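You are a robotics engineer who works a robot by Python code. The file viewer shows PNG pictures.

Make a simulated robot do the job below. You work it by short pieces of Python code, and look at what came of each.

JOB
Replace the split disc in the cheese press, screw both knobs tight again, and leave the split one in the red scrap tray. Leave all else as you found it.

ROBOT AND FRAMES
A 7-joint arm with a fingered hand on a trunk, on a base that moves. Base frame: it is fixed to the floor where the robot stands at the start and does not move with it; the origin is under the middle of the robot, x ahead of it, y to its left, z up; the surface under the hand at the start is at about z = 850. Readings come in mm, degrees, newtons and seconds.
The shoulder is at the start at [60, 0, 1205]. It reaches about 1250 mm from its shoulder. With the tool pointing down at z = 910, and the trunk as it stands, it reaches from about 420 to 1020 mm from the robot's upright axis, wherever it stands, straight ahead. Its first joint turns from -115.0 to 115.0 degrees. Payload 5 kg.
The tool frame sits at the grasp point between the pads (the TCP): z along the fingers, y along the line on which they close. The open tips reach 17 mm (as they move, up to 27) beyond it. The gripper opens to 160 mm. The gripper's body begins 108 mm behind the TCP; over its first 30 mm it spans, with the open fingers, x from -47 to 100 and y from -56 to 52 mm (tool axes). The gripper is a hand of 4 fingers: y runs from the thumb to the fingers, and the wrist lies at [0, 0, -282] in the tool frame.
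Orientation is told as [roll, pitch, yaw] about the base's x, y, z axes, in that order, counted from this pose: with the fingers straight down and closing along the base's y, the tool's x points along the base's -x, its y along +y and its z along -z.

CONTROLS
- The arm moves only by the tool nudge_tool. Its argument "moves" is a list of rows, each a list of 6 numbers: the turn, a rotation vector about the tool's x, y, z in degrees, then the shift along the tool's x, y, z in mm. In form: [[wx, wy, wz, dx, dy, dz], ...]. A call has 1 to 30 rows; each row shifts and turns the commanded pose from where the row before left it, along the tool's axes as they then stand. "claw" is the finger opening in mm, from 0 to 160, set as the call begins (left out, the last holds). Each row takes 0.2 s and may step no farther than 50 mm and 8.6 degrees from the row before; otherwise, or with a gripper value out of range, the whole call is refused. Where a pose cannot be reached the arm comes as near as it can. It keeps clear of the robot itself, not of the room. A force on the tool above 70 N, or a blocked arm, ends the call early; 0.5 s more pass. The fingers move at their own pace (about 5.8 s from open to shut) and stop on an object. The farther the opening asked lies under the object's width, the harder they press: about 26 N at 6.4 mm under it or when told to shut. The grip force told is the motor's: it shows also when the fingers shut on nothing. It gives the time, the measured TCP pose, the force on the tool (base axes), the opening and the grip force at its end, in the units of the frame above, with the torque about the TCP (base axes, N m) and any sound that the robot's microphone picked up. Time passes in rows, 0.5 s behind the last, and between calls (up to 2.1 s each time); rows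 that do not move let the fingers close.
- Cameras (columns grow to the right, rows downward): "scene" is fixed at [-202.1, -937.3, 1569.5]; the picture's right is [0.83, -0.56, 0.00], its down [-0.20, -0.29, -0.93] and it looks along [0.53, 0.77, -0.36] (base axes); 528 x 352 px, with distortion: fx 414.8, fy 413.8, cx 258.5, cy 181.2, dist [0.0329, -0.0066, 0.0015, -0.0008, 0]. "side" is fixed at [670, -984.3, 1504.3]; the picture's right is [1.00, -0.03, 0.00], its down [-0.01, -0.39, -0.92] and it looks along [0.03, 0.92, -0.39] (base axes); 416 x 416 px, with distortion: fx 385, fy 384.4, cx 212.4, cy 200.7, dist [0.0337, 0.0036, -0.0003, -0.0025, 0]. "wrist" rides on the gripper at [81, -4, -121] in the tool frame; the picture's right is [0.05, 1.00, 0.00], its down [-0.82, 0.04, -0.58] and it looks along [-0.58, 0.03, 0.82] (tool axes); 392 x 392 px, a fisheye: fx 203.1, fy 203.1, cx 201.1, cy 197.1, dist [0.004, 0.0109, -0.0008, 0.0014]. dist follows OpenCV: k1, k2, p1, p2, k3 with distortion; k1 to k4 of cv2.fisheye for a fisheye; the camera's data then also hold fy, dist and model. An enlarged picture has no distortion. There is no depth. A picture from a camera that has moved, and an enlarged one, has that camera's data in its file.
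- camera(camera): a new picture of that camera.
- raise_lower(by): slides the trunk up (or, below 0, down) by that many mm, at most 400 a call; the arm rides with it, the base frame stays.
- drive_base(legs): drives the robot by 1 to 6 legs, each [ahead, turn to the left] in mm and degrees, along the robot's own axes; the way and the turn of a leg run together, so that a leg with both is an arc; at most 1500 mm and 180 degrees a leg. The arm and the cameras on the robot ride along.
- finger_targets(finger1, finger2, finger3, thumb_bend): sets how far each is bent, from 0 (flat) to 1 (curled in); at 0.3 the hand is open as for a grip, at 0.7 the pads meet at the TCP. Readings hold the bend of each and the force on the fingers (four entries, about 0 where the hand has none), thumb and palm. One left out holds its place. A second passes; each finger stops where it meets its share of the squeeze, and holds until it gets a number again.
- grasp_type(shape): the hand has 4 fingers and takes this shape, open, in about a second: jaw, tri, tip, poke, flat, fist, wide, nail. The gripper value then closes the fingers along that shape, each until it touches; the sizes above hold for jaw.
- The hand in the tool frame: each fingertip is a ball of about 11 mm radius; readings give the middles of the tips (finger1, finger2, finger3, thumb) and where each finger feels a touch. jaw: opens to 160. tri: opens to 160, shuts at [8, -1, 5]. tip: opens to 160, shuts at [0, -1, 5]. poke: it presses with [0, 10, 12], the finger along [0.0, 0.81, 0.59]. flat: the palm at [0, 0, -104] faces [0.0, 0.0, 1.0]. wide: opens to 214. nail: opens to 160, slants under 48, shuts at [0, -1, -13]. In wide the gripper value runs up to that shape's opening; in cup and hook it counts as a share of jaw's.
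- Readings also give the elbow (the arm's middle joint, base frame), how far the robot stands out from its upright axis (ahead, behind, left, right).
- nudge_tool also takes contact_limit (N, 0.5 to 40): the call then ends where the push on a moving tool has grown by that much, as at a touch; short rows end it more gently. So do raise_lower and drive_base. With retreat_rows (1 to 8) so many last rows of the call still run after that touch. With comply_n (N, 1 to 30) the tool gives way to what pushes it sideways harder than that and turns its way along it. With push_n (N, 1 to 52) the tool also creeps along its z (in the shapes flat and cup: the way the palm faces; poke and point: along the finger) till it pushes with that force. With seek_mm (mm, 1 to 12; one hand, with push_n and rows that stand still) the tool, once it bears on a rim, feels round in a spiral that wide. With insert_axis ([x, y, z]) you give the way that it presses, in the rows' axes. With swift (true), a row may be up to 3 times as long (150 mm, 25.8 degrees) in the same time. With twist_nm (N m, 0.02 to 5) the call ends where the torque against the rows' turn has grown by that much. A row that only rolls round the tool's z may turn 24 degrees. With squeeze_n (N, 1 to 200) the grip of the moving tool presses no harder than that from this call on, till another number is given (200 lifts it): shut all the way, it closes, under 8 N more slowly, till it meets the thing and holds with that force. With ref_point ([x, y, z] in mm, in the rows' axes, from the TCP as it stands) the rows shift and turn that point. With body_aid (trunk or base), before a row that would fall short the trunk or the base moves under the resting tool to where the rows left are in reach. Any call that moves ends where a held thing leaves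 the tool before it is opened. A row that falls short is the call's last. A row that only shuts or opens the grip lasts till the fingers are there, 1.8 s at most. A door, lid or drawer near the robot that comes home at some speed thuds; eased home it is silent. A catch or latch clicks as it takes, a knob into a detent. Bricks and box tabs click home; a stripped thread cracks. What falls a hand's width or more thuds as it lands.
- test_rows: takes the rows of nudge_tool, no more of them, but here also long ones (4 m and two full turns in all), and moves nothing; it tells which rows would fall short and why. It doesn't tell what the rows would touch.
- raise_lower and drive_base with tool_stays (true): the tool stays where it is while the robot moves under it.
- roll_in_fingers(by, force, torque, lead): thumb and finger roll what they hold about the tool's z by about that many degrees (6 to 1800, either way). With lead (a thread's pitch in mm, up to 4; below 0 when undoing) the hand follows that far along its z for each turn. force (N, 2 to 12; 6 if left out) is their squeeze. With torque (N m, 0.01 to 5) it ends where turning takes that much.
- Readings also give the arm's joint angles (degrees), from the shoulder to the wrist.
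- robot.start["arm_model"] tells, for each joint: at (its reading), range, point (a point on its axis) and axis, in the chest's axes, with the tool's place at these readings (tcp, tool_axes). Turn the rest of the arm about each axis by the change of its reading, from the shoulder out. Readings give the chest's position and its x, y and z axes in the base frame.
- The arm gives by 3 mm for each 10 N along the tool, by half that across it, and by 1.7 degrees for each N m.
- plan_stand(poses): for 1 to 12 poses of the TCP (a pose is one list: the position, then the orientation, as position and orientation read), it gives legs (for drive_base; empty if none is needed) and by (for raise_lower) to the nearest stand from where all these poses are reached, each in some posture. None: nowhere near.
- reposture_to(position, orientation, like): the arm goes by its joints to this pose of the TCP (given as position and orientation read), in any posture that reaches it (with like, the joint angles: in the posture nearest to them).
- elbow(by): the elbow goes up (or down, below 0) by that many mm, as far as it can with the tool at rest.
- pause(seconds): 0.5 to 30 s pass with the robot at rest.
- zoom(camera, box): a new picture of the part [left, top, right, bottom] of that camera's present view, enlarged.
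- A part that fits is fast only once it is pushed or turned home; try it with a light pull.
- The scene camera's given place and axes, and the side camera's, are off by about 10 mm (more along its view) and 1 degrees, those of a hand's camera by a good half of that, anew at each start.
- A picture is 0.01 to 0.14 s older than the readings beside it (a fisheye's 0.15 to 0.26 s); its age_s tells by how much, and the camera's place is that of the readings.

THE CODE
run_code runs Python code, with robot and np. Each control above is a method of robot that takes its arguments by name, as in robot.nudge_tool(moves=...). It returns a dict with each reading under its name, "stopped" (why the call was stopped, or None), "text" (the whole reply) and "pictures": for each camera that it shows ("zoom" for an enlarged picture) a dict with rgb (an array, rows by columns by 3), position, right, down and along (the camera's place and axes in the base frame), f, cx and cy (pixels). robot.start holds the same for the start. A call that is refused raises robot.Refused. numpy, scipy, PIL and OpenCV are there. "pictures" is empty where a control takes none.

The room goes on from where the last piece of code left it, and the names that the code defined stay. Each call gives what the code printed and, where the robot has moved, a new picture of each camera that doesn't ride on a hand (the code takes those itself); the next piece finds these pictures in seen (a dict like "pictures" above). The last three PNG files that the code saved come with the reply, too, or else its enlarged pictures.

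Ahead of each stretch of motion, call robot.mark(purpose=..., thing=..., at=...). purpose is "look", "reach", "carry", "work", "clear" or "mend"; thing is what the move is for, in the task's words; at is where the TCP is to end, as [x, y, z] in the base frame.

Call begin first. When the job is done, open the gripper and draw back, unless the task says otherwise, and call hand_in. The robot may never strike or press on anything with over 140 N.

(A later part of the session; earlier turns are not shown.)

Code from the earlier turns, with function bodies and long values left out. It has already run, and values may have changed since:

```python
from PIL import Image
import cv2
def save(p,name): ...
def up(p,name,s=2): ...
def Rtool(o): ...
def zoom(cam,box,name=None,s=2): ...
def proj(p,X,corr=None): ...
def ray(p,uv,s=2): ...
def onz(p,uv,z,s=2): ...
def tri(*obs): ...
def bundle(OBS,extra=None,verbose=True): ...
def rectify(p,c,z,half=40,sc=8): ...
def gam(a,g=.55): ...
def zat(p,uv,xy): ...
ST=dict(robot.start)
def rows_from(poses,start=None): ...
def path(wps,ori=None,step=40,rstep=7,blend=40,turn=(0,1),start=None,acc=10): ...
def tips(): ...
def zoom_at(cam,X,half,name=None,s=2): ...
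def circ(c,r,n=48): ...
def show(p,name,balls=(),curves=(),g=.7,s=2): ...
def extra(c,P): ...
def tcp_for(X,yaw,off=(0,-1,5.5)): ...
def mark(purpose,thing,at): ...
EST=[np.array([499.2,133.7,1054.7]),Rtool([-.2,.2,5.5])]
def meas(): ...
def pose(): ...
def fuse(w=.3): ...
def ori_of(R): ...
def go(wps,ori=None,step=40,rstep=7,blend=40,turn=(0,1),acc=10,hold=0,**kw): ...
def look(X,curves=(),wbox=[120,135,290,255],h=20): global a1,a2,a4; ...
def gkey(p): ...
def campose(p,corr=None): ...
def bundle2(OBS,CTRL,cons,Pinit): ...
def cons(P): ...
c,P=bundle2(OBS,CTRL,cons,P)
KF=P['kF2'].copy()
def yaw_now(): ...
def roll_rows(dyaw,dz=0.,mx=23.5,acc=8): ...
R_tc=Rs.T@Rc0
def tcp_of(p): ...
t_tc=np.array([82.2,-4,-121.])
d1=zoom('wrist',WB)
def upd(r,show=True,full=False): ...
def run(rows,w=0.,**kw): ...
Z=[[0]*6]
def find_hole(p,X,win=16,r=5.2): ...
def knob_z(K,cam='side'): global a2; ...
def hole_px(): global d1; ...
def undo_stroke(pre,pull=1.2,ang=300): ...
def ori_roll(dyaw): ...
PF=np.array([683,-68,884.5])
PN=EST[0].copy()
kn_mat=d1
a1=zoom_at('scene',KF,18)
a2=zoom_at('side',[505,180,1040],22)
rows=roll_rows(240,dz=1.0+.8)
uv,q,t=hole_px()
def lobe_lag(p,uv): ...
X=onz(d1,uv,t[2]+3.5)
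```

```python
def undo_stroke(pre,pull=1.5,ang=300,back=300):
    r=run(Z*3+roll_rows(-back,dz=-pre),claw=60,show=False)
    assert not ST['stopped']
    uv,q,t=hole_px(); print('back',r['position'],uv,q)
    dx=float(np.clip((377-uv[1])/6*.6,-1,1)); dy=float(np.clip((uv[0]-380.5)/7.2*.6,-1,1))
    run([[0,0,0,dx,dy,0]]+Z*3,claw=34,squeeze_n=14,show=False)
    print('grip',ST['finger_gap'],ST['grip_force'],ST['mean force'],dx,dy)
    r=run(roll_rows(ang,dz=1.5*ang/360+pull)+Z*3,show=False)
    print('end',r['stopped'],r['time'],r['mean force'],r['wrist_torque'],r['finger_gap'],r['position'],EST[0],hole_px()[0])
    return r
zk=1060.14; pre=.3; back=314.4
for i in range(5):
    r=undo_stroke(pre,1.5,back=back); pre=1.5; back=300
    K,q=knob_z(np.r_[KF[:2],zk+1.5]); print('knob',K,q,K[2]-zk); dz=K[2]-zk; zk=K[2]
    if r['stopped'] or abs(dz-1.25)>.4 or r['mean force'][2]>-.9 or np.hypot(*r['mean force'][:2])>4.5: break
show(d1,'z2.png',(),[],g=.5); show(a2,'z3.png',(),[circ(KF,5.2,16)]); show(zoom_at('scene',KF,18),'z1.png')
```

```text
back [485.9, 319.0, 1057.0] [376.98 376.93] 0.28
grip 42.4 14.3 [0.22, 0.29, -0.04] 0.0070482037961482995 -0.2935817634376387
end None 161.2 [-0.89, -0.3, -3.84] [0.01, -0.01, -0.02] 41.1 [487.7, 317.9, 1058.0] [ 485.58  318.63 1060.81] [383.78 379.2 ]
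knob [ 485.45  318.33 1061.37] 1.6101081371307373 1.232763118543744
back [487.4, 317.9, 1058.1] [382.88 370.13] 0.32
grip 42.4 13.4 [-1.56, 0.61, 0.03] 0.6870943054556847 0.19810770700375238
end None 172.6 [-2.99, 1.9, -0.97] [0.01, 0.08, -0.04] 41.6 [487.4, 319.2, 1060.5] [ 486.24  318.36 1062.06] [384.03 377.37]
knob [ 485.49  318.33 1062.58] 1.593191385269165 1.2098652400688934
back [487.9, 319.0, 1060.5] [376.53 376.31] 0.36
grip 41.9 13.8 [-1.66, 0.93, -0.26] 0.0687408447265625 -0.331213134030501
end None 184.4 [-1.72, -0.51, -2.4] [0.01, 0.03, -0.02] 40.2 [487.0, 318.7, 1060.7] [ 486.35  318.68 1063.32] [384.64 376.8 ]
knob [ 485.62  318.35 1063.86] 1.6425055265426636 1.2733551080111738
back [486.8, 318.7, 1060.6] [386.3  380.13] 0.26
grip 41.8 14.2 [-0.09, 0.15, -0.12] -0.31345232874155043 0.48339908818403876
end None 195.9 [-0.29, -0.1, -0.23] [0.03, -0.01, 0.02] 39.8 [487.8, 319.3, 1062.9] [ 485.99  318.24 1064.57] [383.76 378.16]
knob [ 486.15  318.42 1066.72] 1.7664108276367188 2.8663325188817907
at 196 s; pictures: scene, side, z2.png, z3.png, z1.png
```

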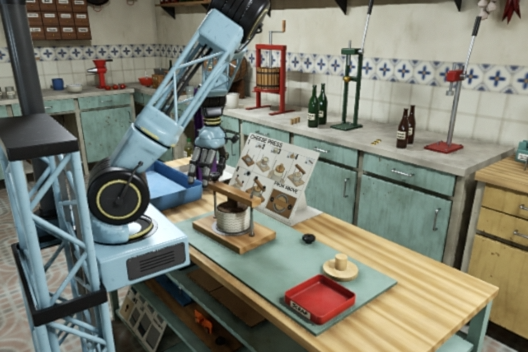

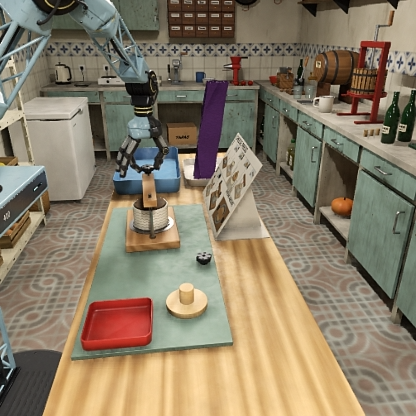

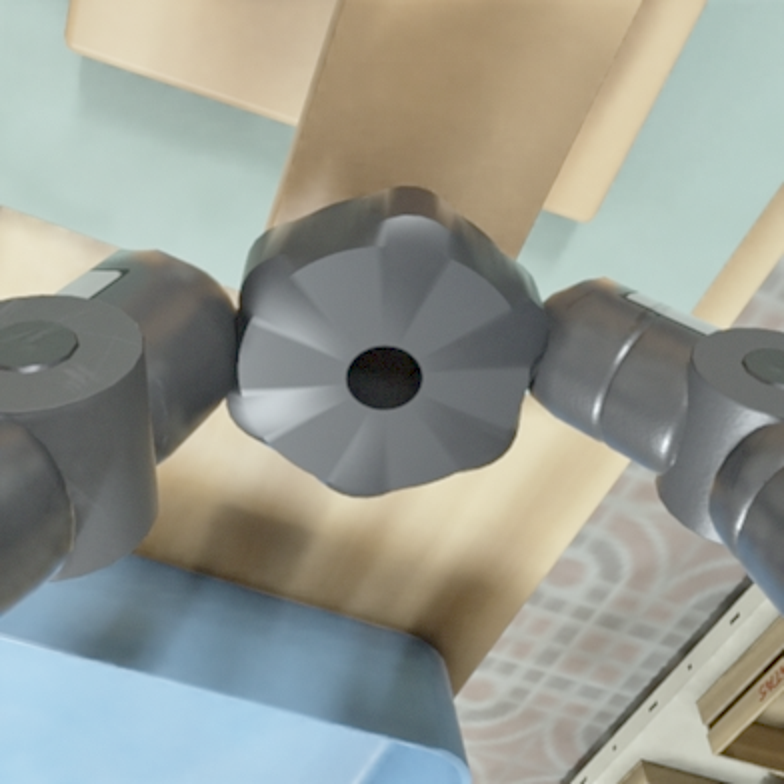

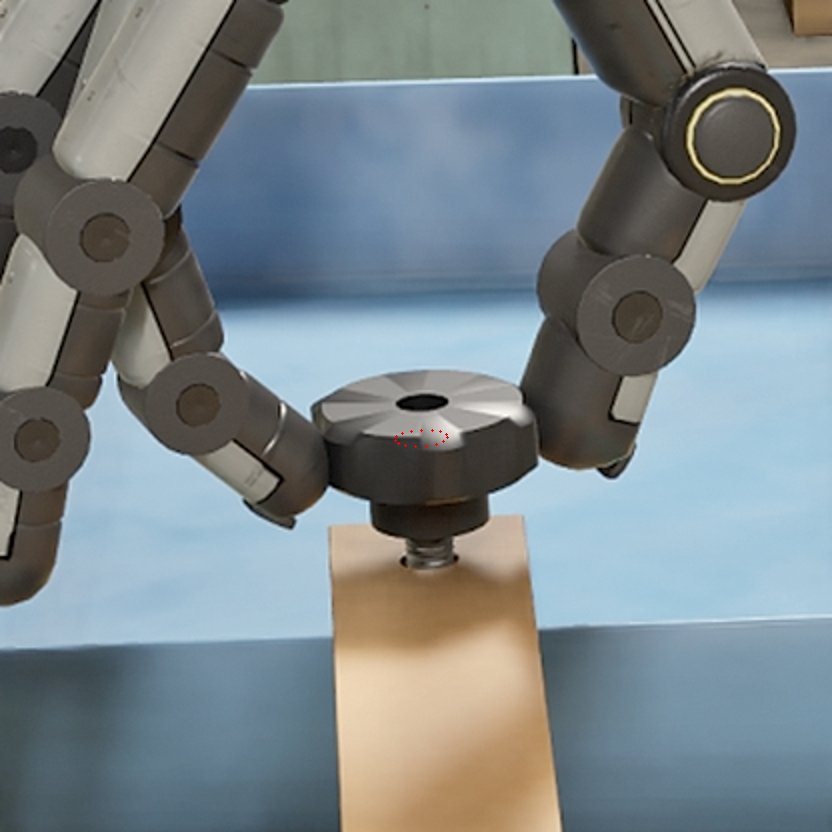

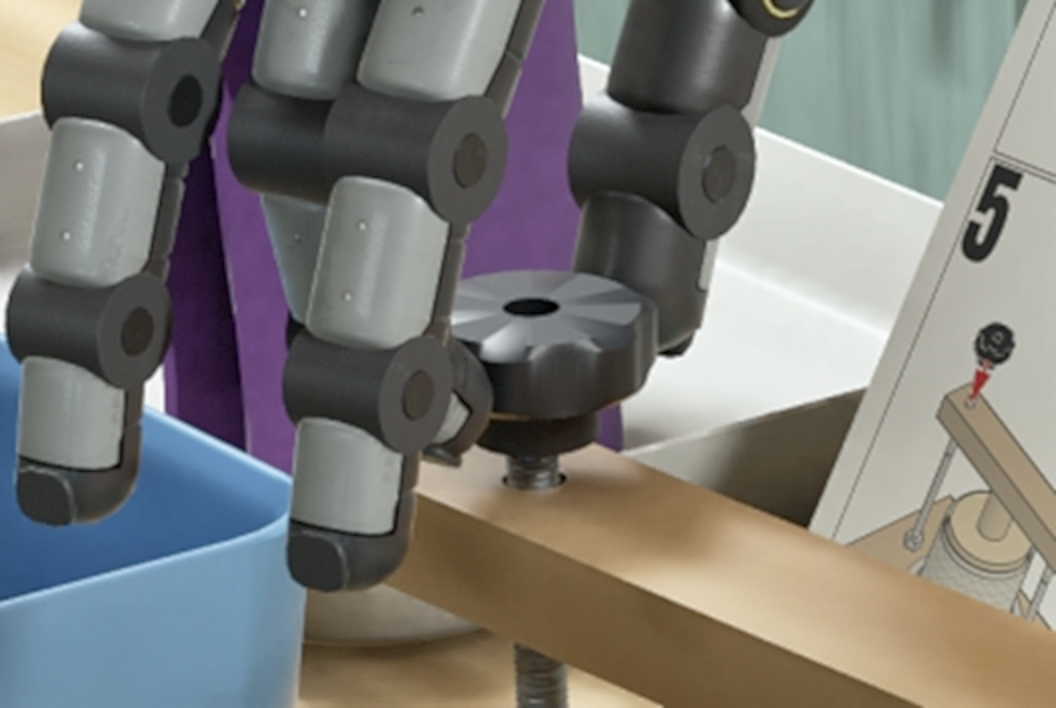

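```python
EST[0]=np.array([486.1,318.4,1063.3])
mark('carry','far knob',PF)
r=go([[486.1,318.4,1118],[590,110,1112],[PF[0],PF[1],1040],PF+[0,0,6]],[0,0,-55],step=27,rstep=8.5,blend=[30,80,90],turn=(.03,.97),acc=7,hold=0)
r=run([[0,0,0,0,0,d] for d in (2,2,1.2,.8,.8,.8,.8,.8)],contact_limit=2)
PF[2]=EST[0][2]; EST[0]=PF.copy(); EST[1]=Rtool([0,0,-55])
print(hole_px()); show(d1,'z1.png',g=.5)
e1=zoom_at('side',[500,220,1035],20,'z2.png'); e2=zoom_at('scene',[500,220,1025],22,'z3.png')
```

```text
stopped: None | time=201.6 position=[685.0, -67.6, 891.9] orientation=[0.1, 0.0, -54.8] wrist_torque=[-0.02, 0.01, -0.02] finger_gap=39.8 grip_force=13.7 finger forces=[0.0, 12.6, 0.0, 0.0, 12.5, 0.0] fingertips=[[30.8, 94.8, 4.6], [0.1, 30.4, 6.6], [-30.1, 93.9, 3.3], [0.0, -32.1, 4.5]] joint angles=[20.7, 42.6, 18.4, 109.0, -23.6, 32.0, -21.7] contact_force=[0.8, -0.7, 0.2]
   extra: {'touch': [None, [-0.7, 22.2, 6.1], None, [1.0, -23.0, 3.5]], "joints allow a turn about the tool's z of": [260.0, -180.0]}
   est [683.02 -67.99 890.5 ] [  0.     0.   -54.99]
stopped: stopped in row 7: the force on the tool changed by as much as was asked; the commanded pose now lies on the row's line, as far along as the tool got | time=203.5 position=[685.9, -68.4, 885.7] orientation=[0.1, 0.0, -54.8] wrist_torque=[0.01, 0.03, -0.04] finger_gap=40.1 grip_force=13.9 finger forces=[0.0, 12.9, 0.1, 0.0, 12.8, 0.1] fingertips=[[30.8, 94.8, 4.6], [0.1, 30.4, 6.6], [-30.1, 93.9, 3.3], [0.0, -32.1, 4.5]] joint angles=[20.4, 43.3, 18.1, 108.9, -23.8, 31.4, -21.6] contact_force=[-0.2, 1.2, 0.3]
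   extra: {'touch': [None, [-0.6, 22.8, 7.2], None, [0.5, -23.1, 4.5]], "joints allow a turn about the tool's z of": [260.0, -180.0], 'stopped in row 7': "the force on the tool changed by as much as was asked; the commanded pose now lies on the row's line, as far along as the tool got"}
   est [685.9 -68.4 885.7] [  0.1   0.  -54.8]
(array([383.33, 379.27]), 1.82, array([685.3 , -69.32, 885.58]))
at 204 s; pictures: scene, side, z1.png, z2.png, z3.png
```

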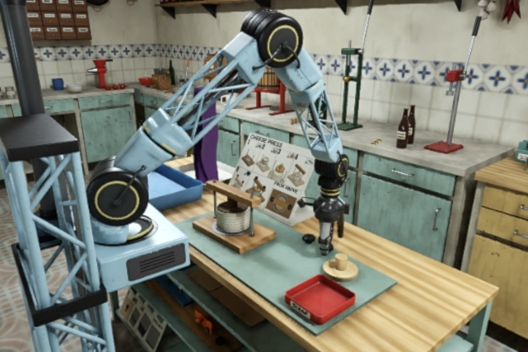

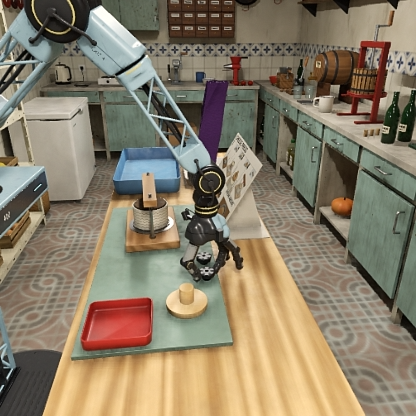

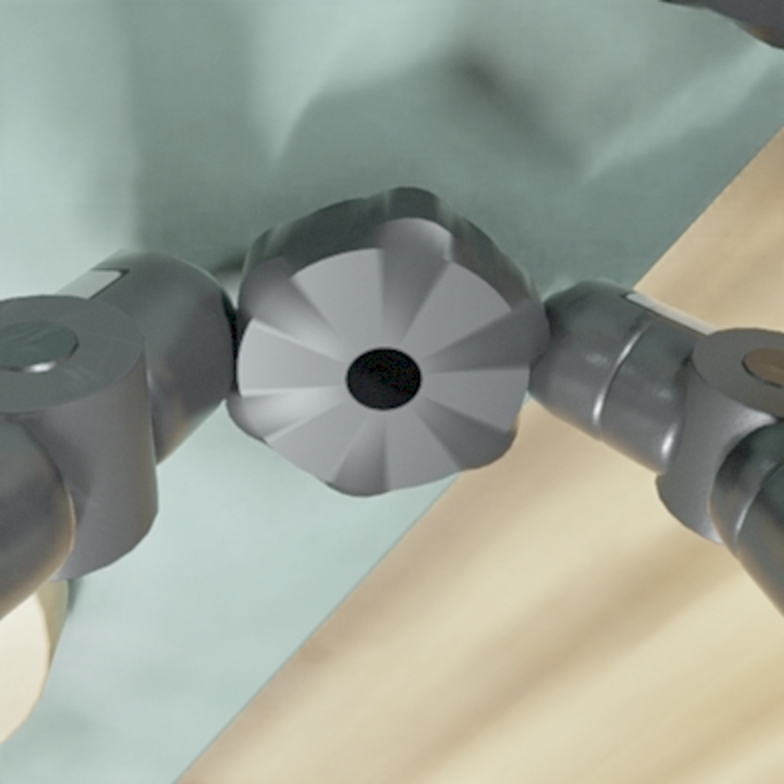

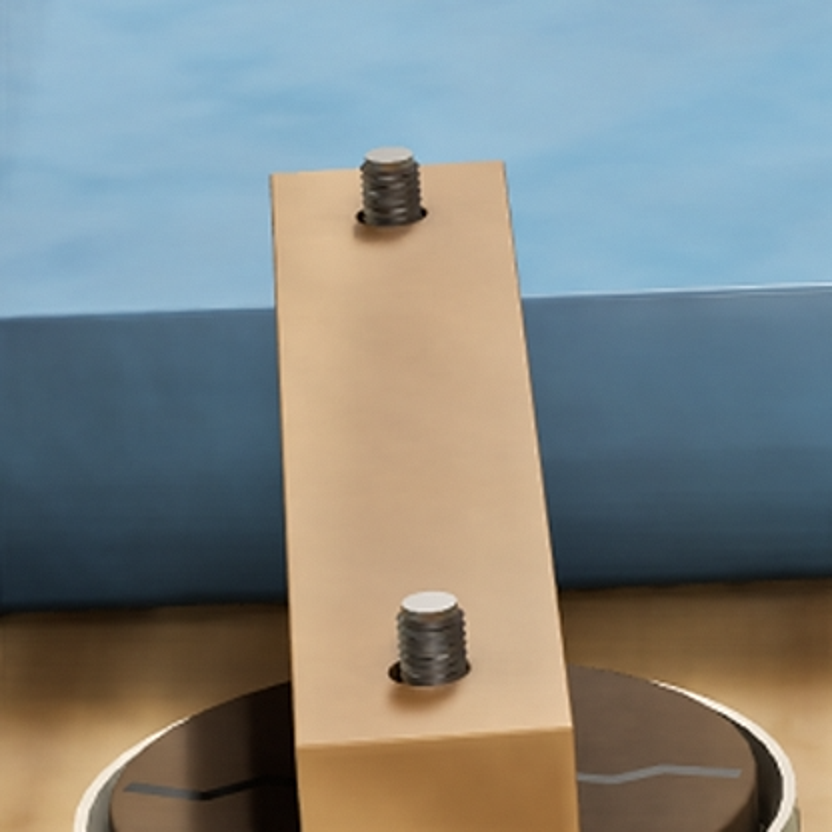

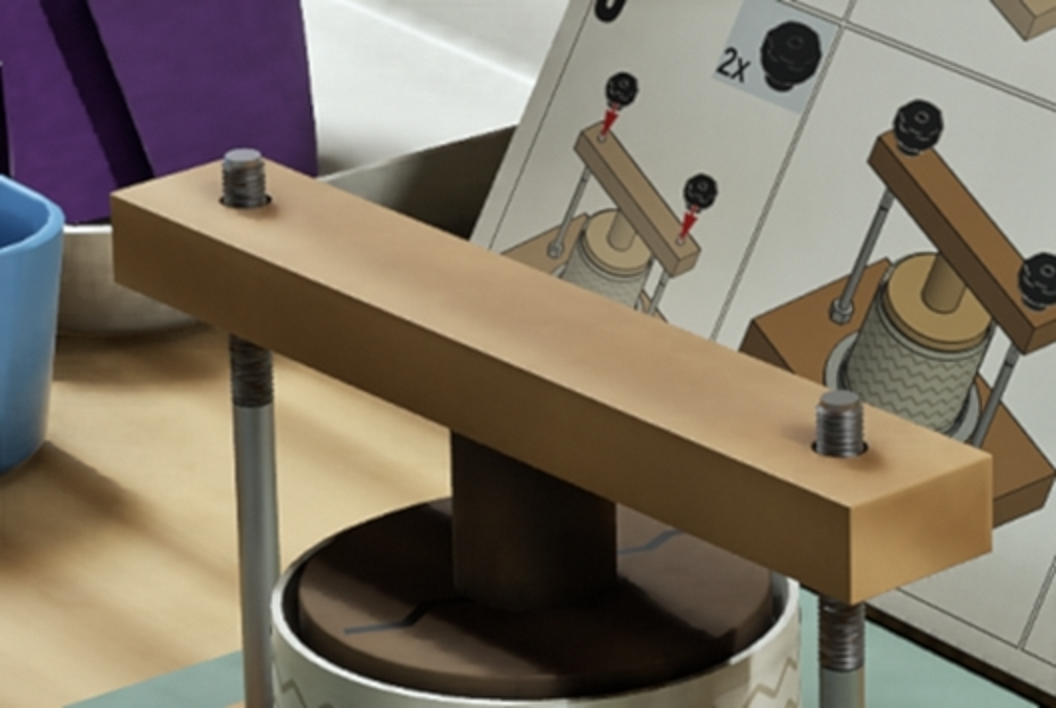

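```python
RN,eN=tri((e1,(431,602)),(e2,(840,397))); RF,eF=tri((e1,(389,155)),(e2,(242,155))); print(RN,eN,RF,eF)
C=(RN+RF)/2; PY=float(np.degrees(np.arctan2(RN[0]-RF[0],RF[1]-RN[1]))); print(C,PY)
print('bar',tri((e1,(296,747)),(e2,(851,507))),tri((e1,(571,727)),(e2,(992,457))),tri((e1,(271,174)),(e2,(110,194))))
mark('clear','far knob',PF+[0,0,80])
run(Z*3,claw=64,show=False); print(hole_px()); kf_mat=d1
mark('reach','bar',[C[0],C[1],1033])
r=go([[PF[0],PF[1],980],[600,70,1105],[C[0],C[1],1105],[C[0],C[1],1075]],[0,0,PY-90],step=38,blend=[60,80,30],turn=(.1,.9),acc=8)
r=upd(robot.grasp_type(shape='jaw'))
f1=zoom('wrist',[40,10,360,330],'z1.png')
```

```text
[ 514.88  119.82 1044.05] [0.12, 0.12] [ 485.7   318.38 1043.85] [0.12, 0.12]
[ 500.29  219.1  1043.95] 8.35926319294094
bar (array([ 497.94,   91.14, 1033.57]), [0.14, 0.14]) (array([ 537.02,   96.76, 1033.38]), [0.12, 0.12]) (array([ 462.32,  338.83, 1033.3 ]), [0.01, 0.01])
(array([383.06, 380.21]), 1.87, array([685.31, -69.3 , 885.38]))
stopped: None | time=209.4 position=[503.7, 219.7, 1074.1] orientation=[0.1, 0.0, -81.6] wrist_torque=[0.02, 0.04, 0.0] finger_gap=63.5 grip_force=0.3 finger forces=[0.1, 0.0, 0.0, 0.0, 0.0, 0.0] fingertips=[[30.1, 125.1, -16.0], [-0.4, 41.6, 5.5], [-29.8, 124.7, -15.7], [-0.2, -45.1, 4.0]] joint angles=[-3.6, 15.2, 25.6, 125.6, -10.0, 40.9, 27.6] contact_force=[0.0, 0.8, -0.8]
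   extra: {"joints allow a turn about the tool's z of": [160.0, -250.0]}
   est [ 500.3  219.1 1075. ] [  0.     0.   -81.64]
stopped: None | time=210.3 position=[503.6, 219.6, 1074.4] orientation=[0.1, 0.1, -81.6] wrist_torque=[-0.01, 0.02, -0.01] finger_gap=160.1 grip_force=0.0 finger forces=[0.0, 0.0, 0.0, 0.0, 0.1, 0.0] fingertips=[[30.3, 90.0, 5.7], [0.5, 88.6, 6.7], [-30.0, 91.2, 5.9], [-0.9, -88.4, 6.6]] joint angles=[-3.5, 15.2, 25.7, 125.6, -9.9, 40.9, 27.5] contact_force=[0.5, -0.2, -0.5]
at 210 s; pictures: scene, side, z1.png
```

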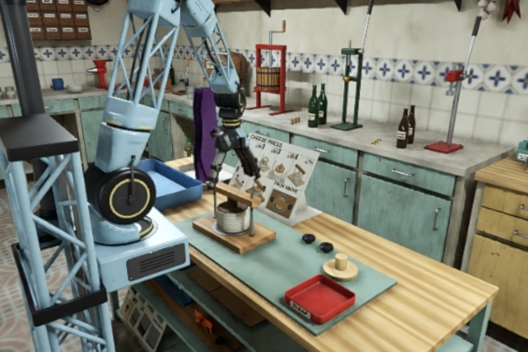

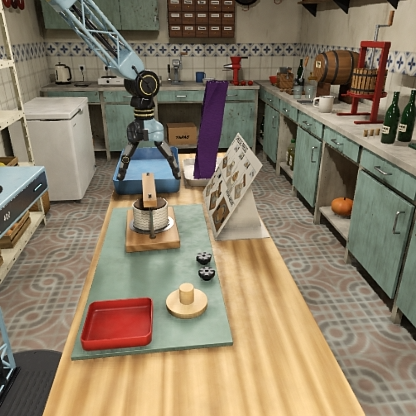

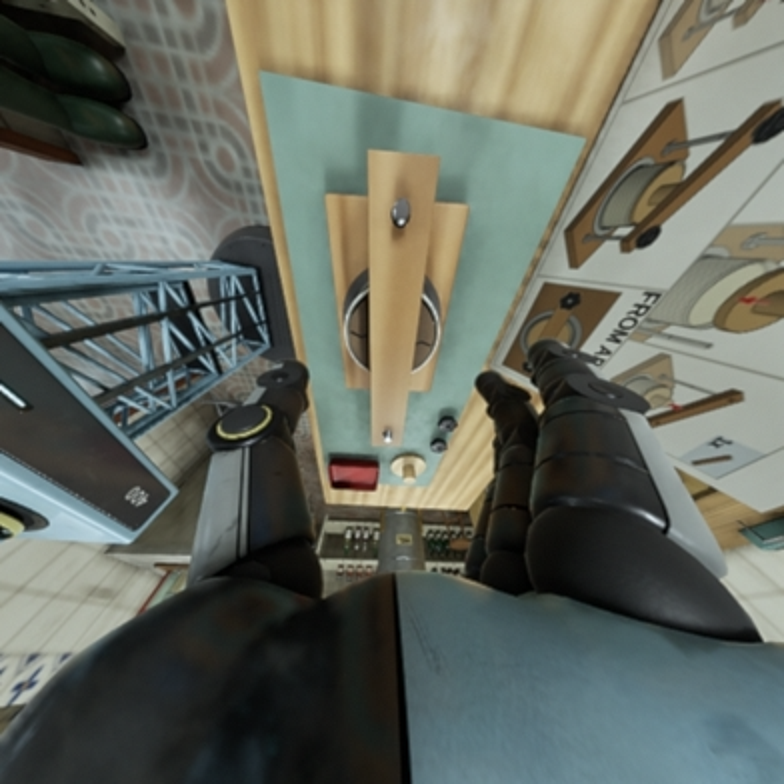

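```python
def est_pic(p):
    """the picture with its camera placed by the commanded pose instead of the noisy reading"""
    q=dict(p); q['position']=EST[0]+EST[1]@t_tc; R=EST[1]@R_tc; q['right'],q['down'],q['along']=R.T; return q
f2=zoom_at('wrist',RF,25); f3=zoom_at('wrist',RN,20)
show(est_pic(f2),'z1.png',(),[circ(RF,4,16),RF]); show(est_pic(f3),'z2.png',(),[circ(RN,4,16),RN])
t,R=tcp_of(f2); print(t,ori_of(R))
```

```text
[ 502.15  219.53 1073.39] [  0.04   0.08 -81.65]
at 210 s; pictures: z1.png, z2.png
```

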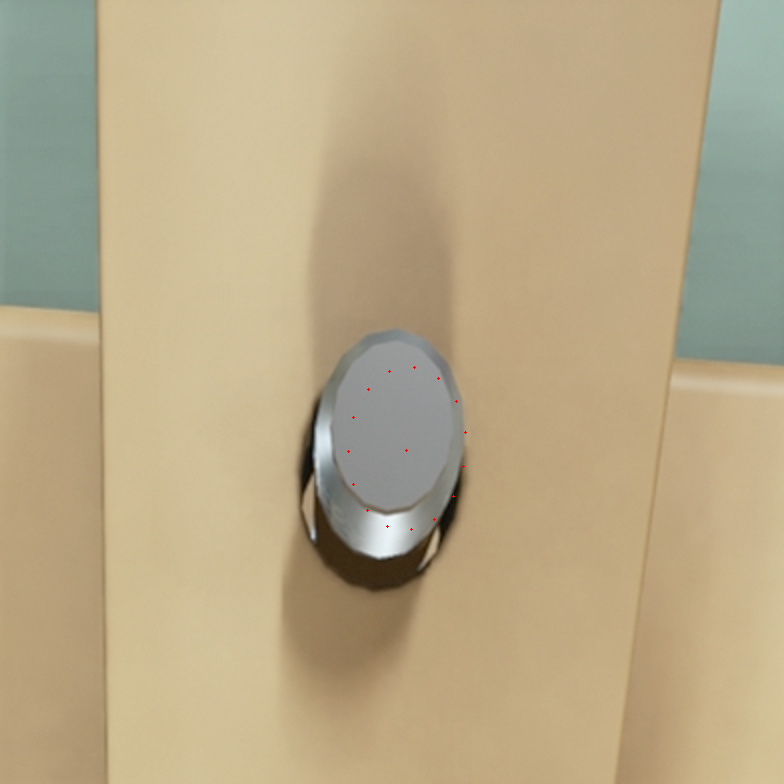

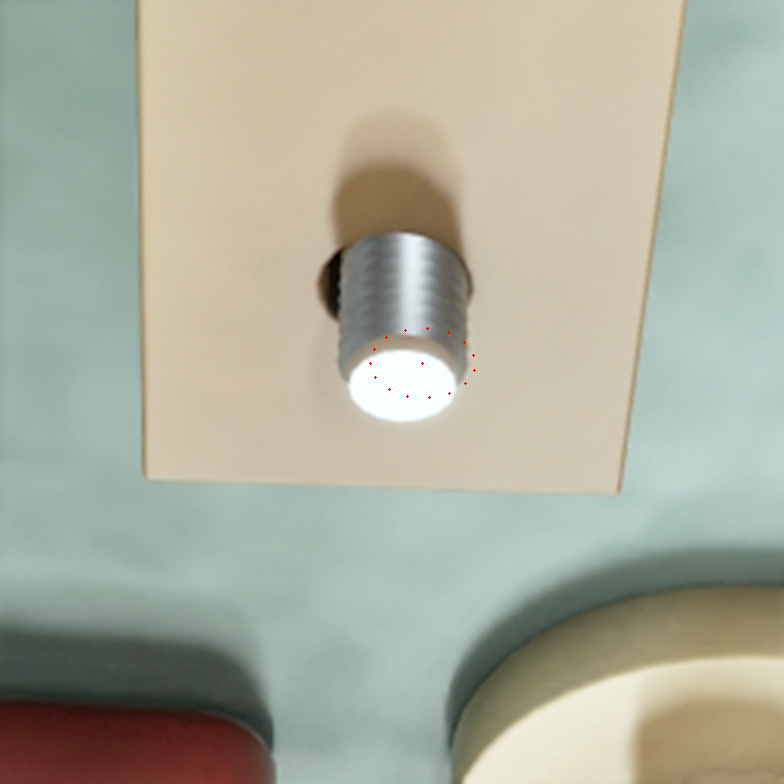

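```python
EST[0]=np.array([501.5,219.3,1074.]); GB=np.array([500.3,218.2,1033.]); OB=[0,0,PY-90-.15]
r=go([GB],OB,step=4.5,acc=2,hold=8,claw=46,show=False)
r=run(Z*5,claw=30,squeeze_n=20)
def bar_look():
    global f2,f3,a2,a1
    ax=EST[1][:,0]
    f2=zoom_at('wrist',EST[0]+100*ax,32); f3=zoom_at('wrist',EST[0]-105*ax,24)
    im=np.hstack([gam(f2['rgb'],.8),gam(f3['rgb'],.8)]); Image.fromarray(im).resize((1568,784),Image.BICUBIC).save('z1.png')
bar_look(); g2,g3=f2,f3
a2=zoom_at('side',[500,220,1030],22,'z2.png')
```

```text
stopped: None | time=216.0 position=[501.7, 217.3, 1032.2] orientation=[0.1, 0.1, -81.6] mean force=[1.12, 0.13, -0.03] wrist_torque=[0.02, -0.03, 0.0] finger_gap=37.1 grip_force=19.8 finger forces=[6.0, 5.3, 5.9, 0.1, 16.1, 0.1] fingertips=[[29.5, 27.6, 5.7], [-0.5, 28.1, 6.5], [-30.1, 27.0, 6.4], [0.2, -30.4, 3.0]] joint angles=[-3.8, 19.1, 25.5, 127.4, -13.9, 35.8, 31.0]
   extra: {'touch': [[30.0, 18.9, 5.6], [0.6, 18.3, 5.3], [-29.9, 18.4, 6.2], [-0.3, -21.5, 2.6]], "joints allow a turn about the tool's z of": [210.0, -250.0]}
   est [ 500.3  218.2 1033. ] [  0.     0.   -81.79]
at 216 s; pictures: scene, side, z1.png, z2.png
```

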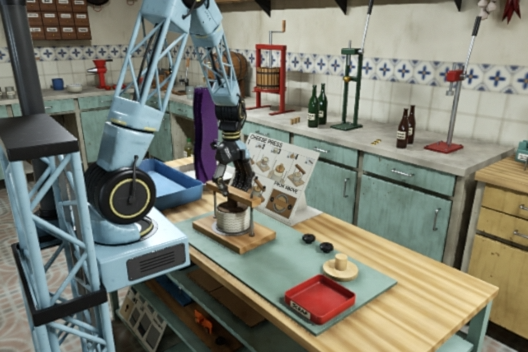

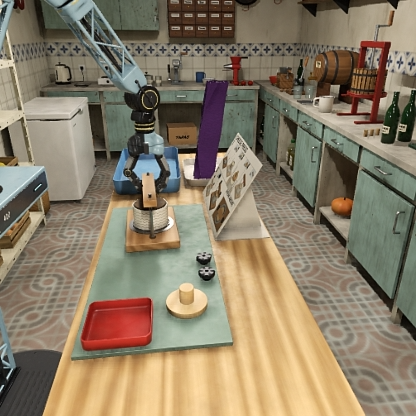

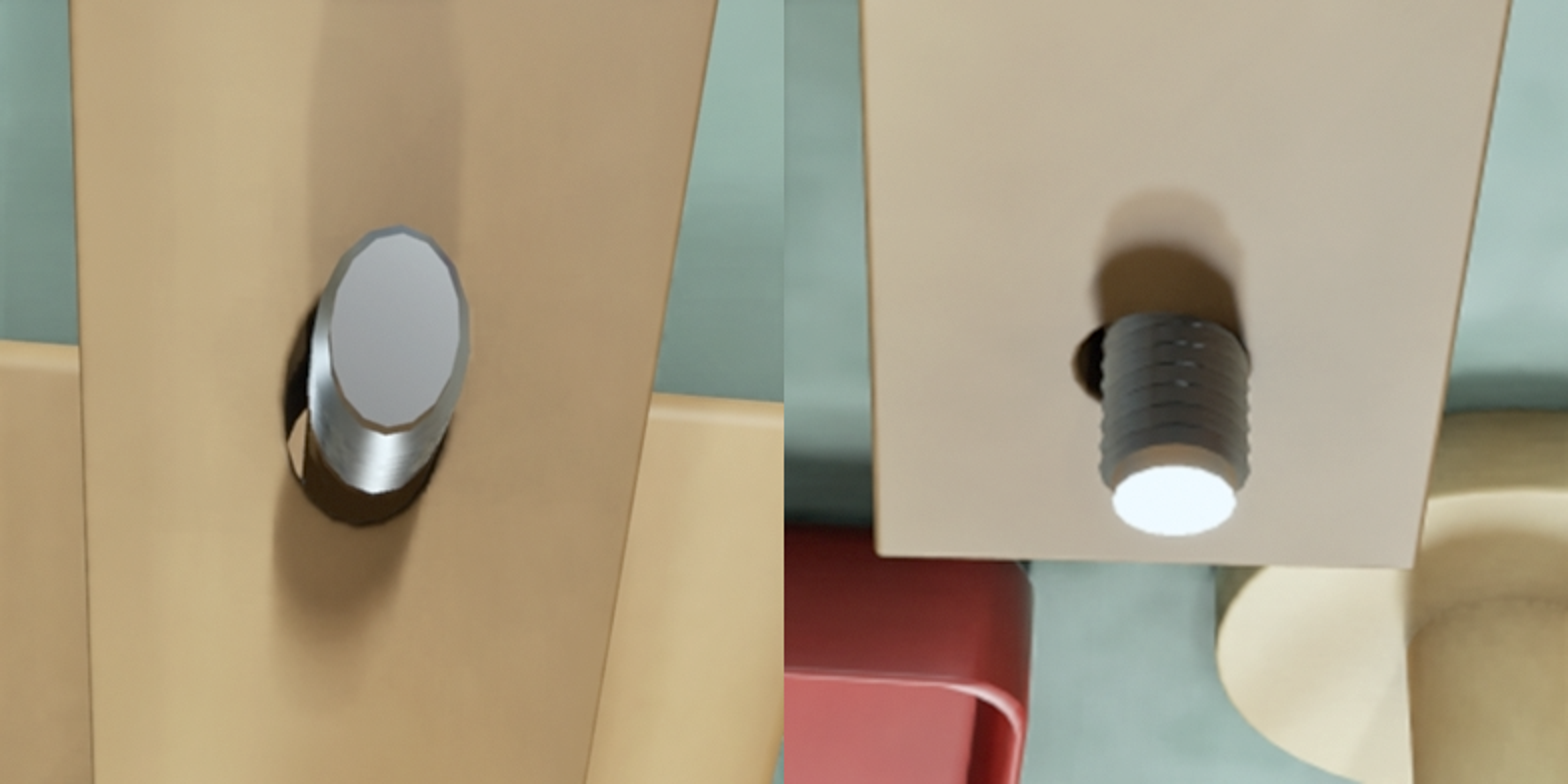

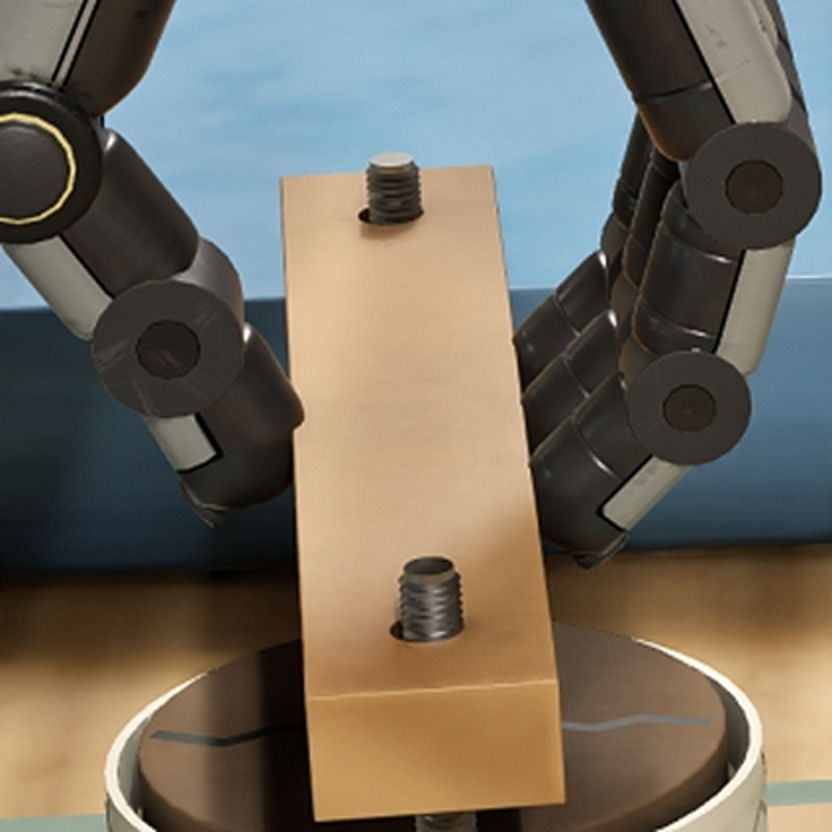

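```python
PB=np.array([503,-52,884.2]); OPB=[0,0,-18]
mark('carry','bar',PB)
r=run([[0,0,0,.6,1.2,-2]]+[[0,0,0,0,0,-5]]*8+Z*2,contact_limit=7)
GB2=EST[0].copy(); GB2[2]=1033
bar_look(); h2,h3=f2,f3
a2=zoom_at('side',[500,220,1050],24,'z2.png'); a1=zoom_at('scene',[500,220,1040],24,'z3.png')
```

```text
stopped: None | time=218.4 position=[502.4, 217.8, 1074.6] orientation=[0.1, 0.1, -81.6] mean force=[-0.14, -0.27, -1.85] wrist_torque=[-0.03, -0.04, 0.03] finger_gap=37.1 grip_force=19.9 finger forces=[6.0, 5.1, 6.0, 0.0, 17.1, 0.0] fingertips=[[29.5, 27.6, 5.7], [-0.4, 25.9, 5.9], [-30.1, 27.0, 6.4], [0.1, -30.8, 2.7]] joint angles=[-2.1, 15.0, 27.1, 125.8, -10.3, 41.1, 27.7]
   extra: {'touch': [[30.2, 19.5, 6.6], [-0.4, 18.9, 6.7], [-30.6, 18.8, 6.1], [-0.5, -20.7, 2.7]], "joints allow a turn about the tool's z of": [160.0, -250.0]}
   est [ 501.4   218.96 1075.  ] [  0.     0.   -81.79]
at 218 s; pictures: scene, side, z1.png, z2.png, z3.png
```

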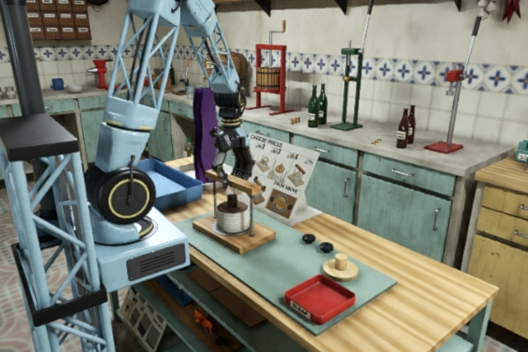

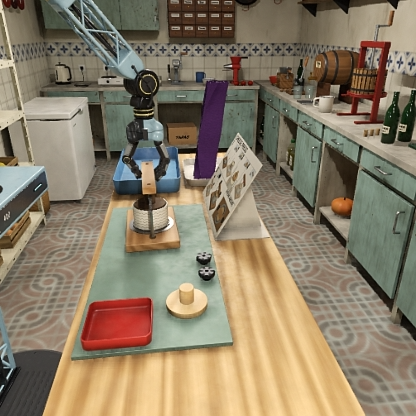

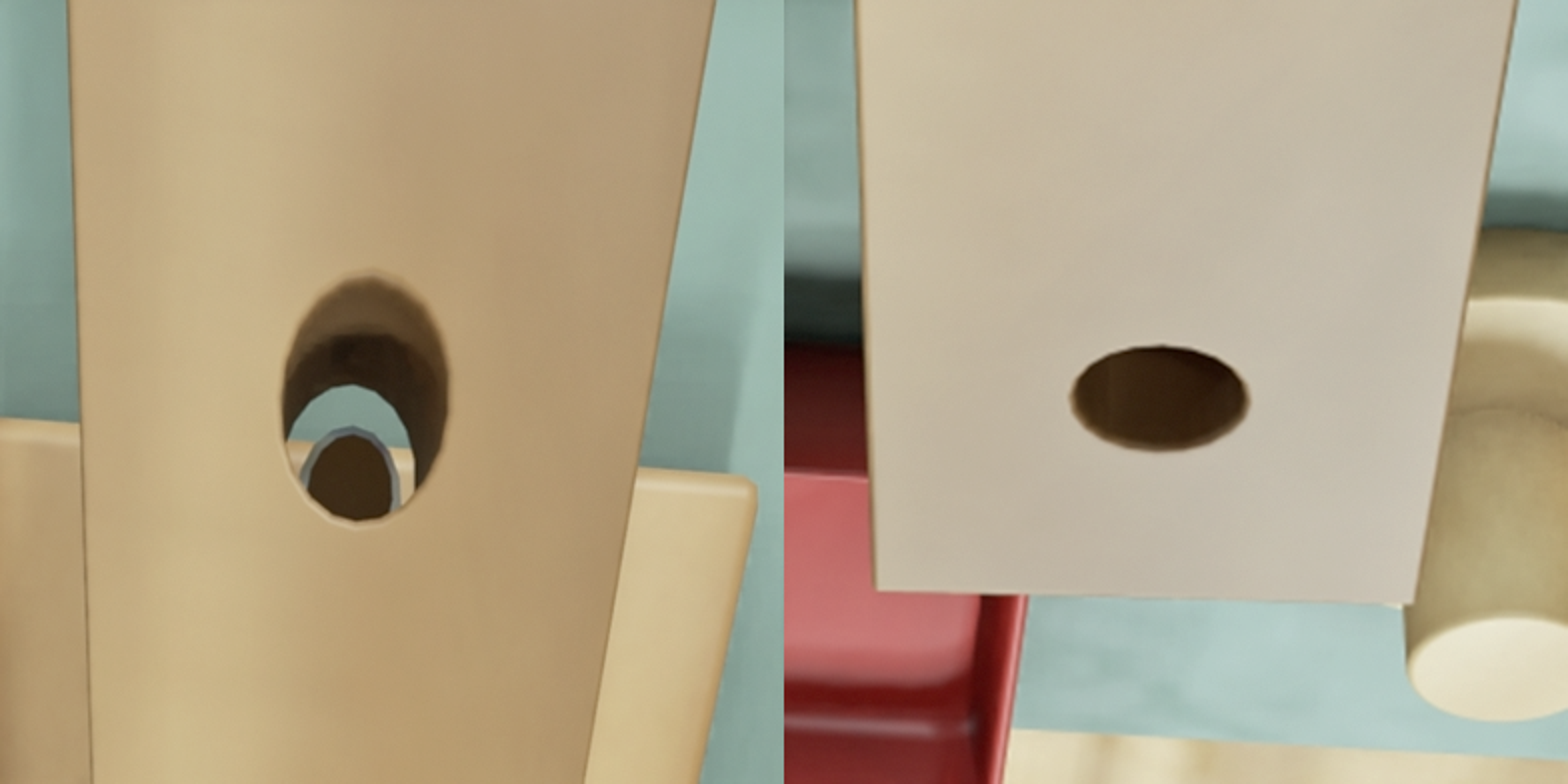

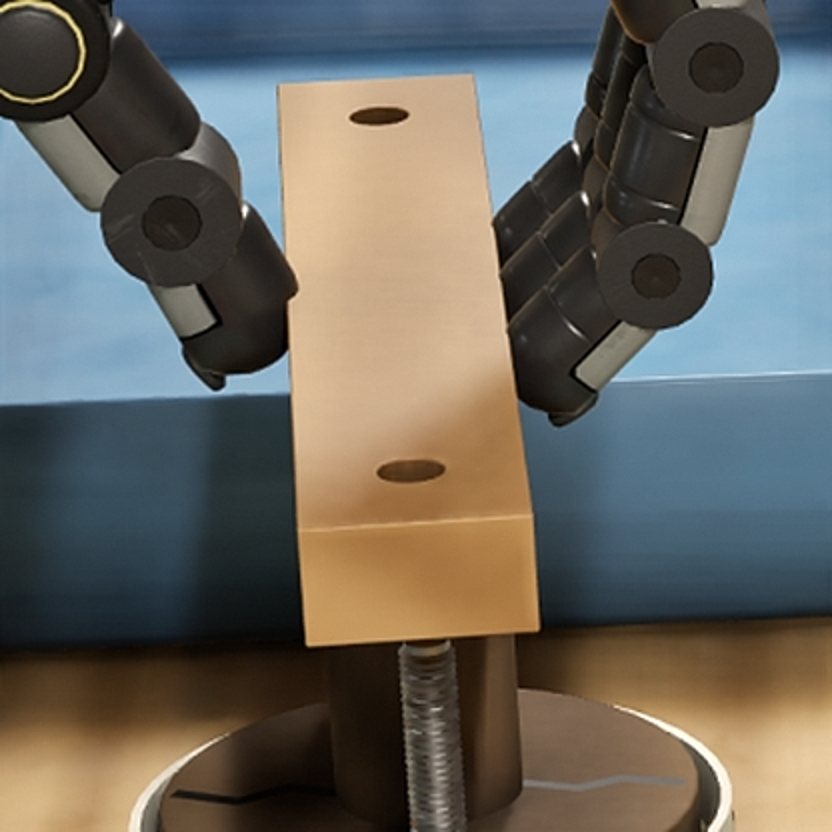

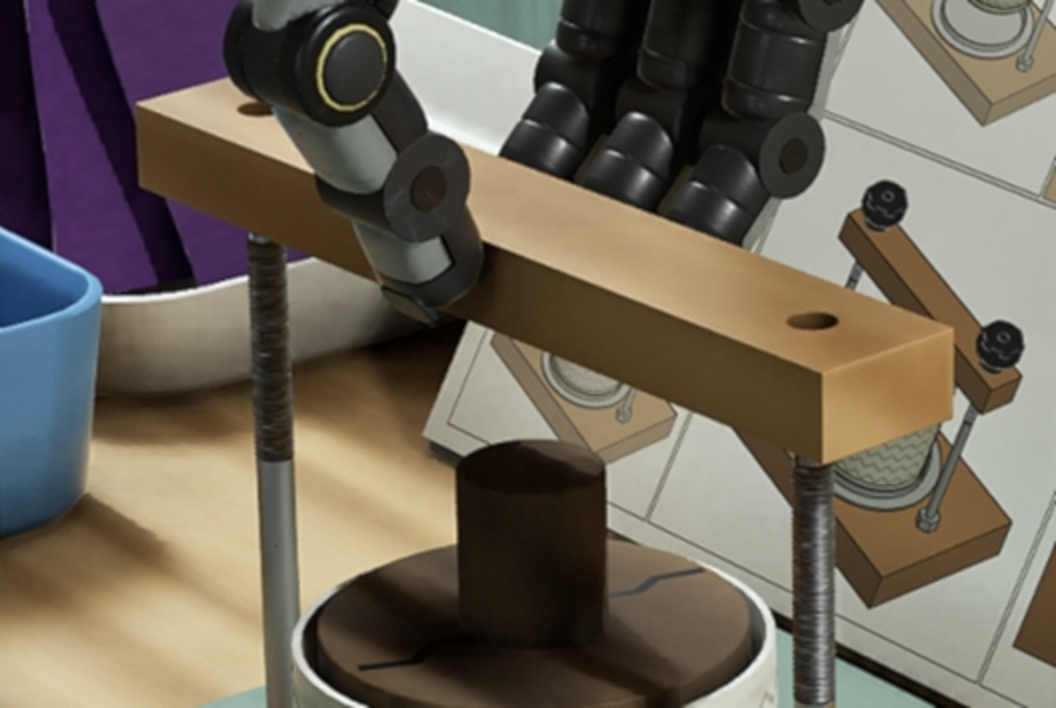

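```python
hb1,hb2=a1,a2
print('holes',tri((a1,(813,321)),(a2,(411,470))),tri((a1,(258,107)),(a2,(379,116))))
r=go([[501.4,219,1098],[PB[0],PB[1],1092],PB+[0,0,6]],OPB,step=32,rstep=7,blend=[20,110],turn=(.08,.7),acc=7)
r=run([[0,0,0,0,0,d] for d in (2,2,1.2,.8,.8,.8,.8,.8)],contact_limit=3)
PB[2]=EST[0][2]; EST[0]=PB.copy(); EST[1]=Rtool(OPB)
a2=zoom_at('side',PB,60,'z1.png'); e1=zoom_at('side',[500,220,990],24,'z2.png'); e2=zoom_at('scene',[500,220,990],22,'z3.png')
```

```text
holes (array([ 514.17,  118.56, 1076.61]), [0.05, 0.05]) (array([ 485.1 ,  318.36, 1076.29]), [0.28, 0.28])
stopped: None | time=222.6 position=[506.0, -53.2, 888.7] orientation=[-0.1, 0.1, -18.0] wrist_torque=[-0.02, 0.0, -0.01] finger_gap=36.3 grip_force=20.2 finger forces=[6.1, 5.4, 6.0, 0.1, 17.4, 0.0] fingertips=[[29.5, 27.6, 5.7], [-0.4, 25.9, 5.9], [-30.1, 27.0, 6.4], [-0.3, -30.0, 2.5]] joint angles=[18.1, 31.9, 12.7, 134.8, -25.9, 15.6, -54.1] contact_force=[-0.1, 0.6, -1.2]
   extra: {'touch': [[30.1, 19.5, 5.7], [-0.4, 18.6, 5.8], [-30.2, 19.1, 5.7], [-0.1, -20.6, 2.7]], "joints allow a turn about the tool's z of": [320.0, -160.0]}
   est [503.  -52.  890.2] [  0.   0. -18.]
stopped: stopped in row 5: the force on the tool changed by as much as was asked; the commanded pose now lies on the row's line, as far along as the tool got | time=224.0 position=[503.8, -53.9, 885.4] orientation=[-0.1, 0.0, -17.8] wrist_torque=[0.03, -0.01, -0.02] finger_gap=36.3 grip_force=20.1 finger forces=[6.1, 5.5, 6.1, 0.0, 17.8, 0.1] fingertips=[[29.5, 27.6, 5.7], [-0.4, 25.9, 5.9], [-30.1, 27.0, 6.4], [-0.1, -30.9, 3.4]] joint angles=[17.5, 32.4, 12.1, 135.0, -26.3, 14.8, -53.8] contact_force=[0.5, 0.4, -0.4]
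   extra: {'touch': [[30.1, 18.9, 5.6], [0.1, 18.9, 5.9], [-30.2, 19.3, 6.1], [-0.3, -21.1, 3.9]], "joints allow a turn about the tool's z of": [320.0, -160.0], 'stopped in row 5': "the force on the tool changed by as much as was asked; the commanded pose now lies on the row's line, as far along as the tool got"}
   est [503.8 -53.9 885.4] [ -0.1   0.  -17.8]
at 224 s; pictures: scene, side, z1.png, z2.png, z3.png
```

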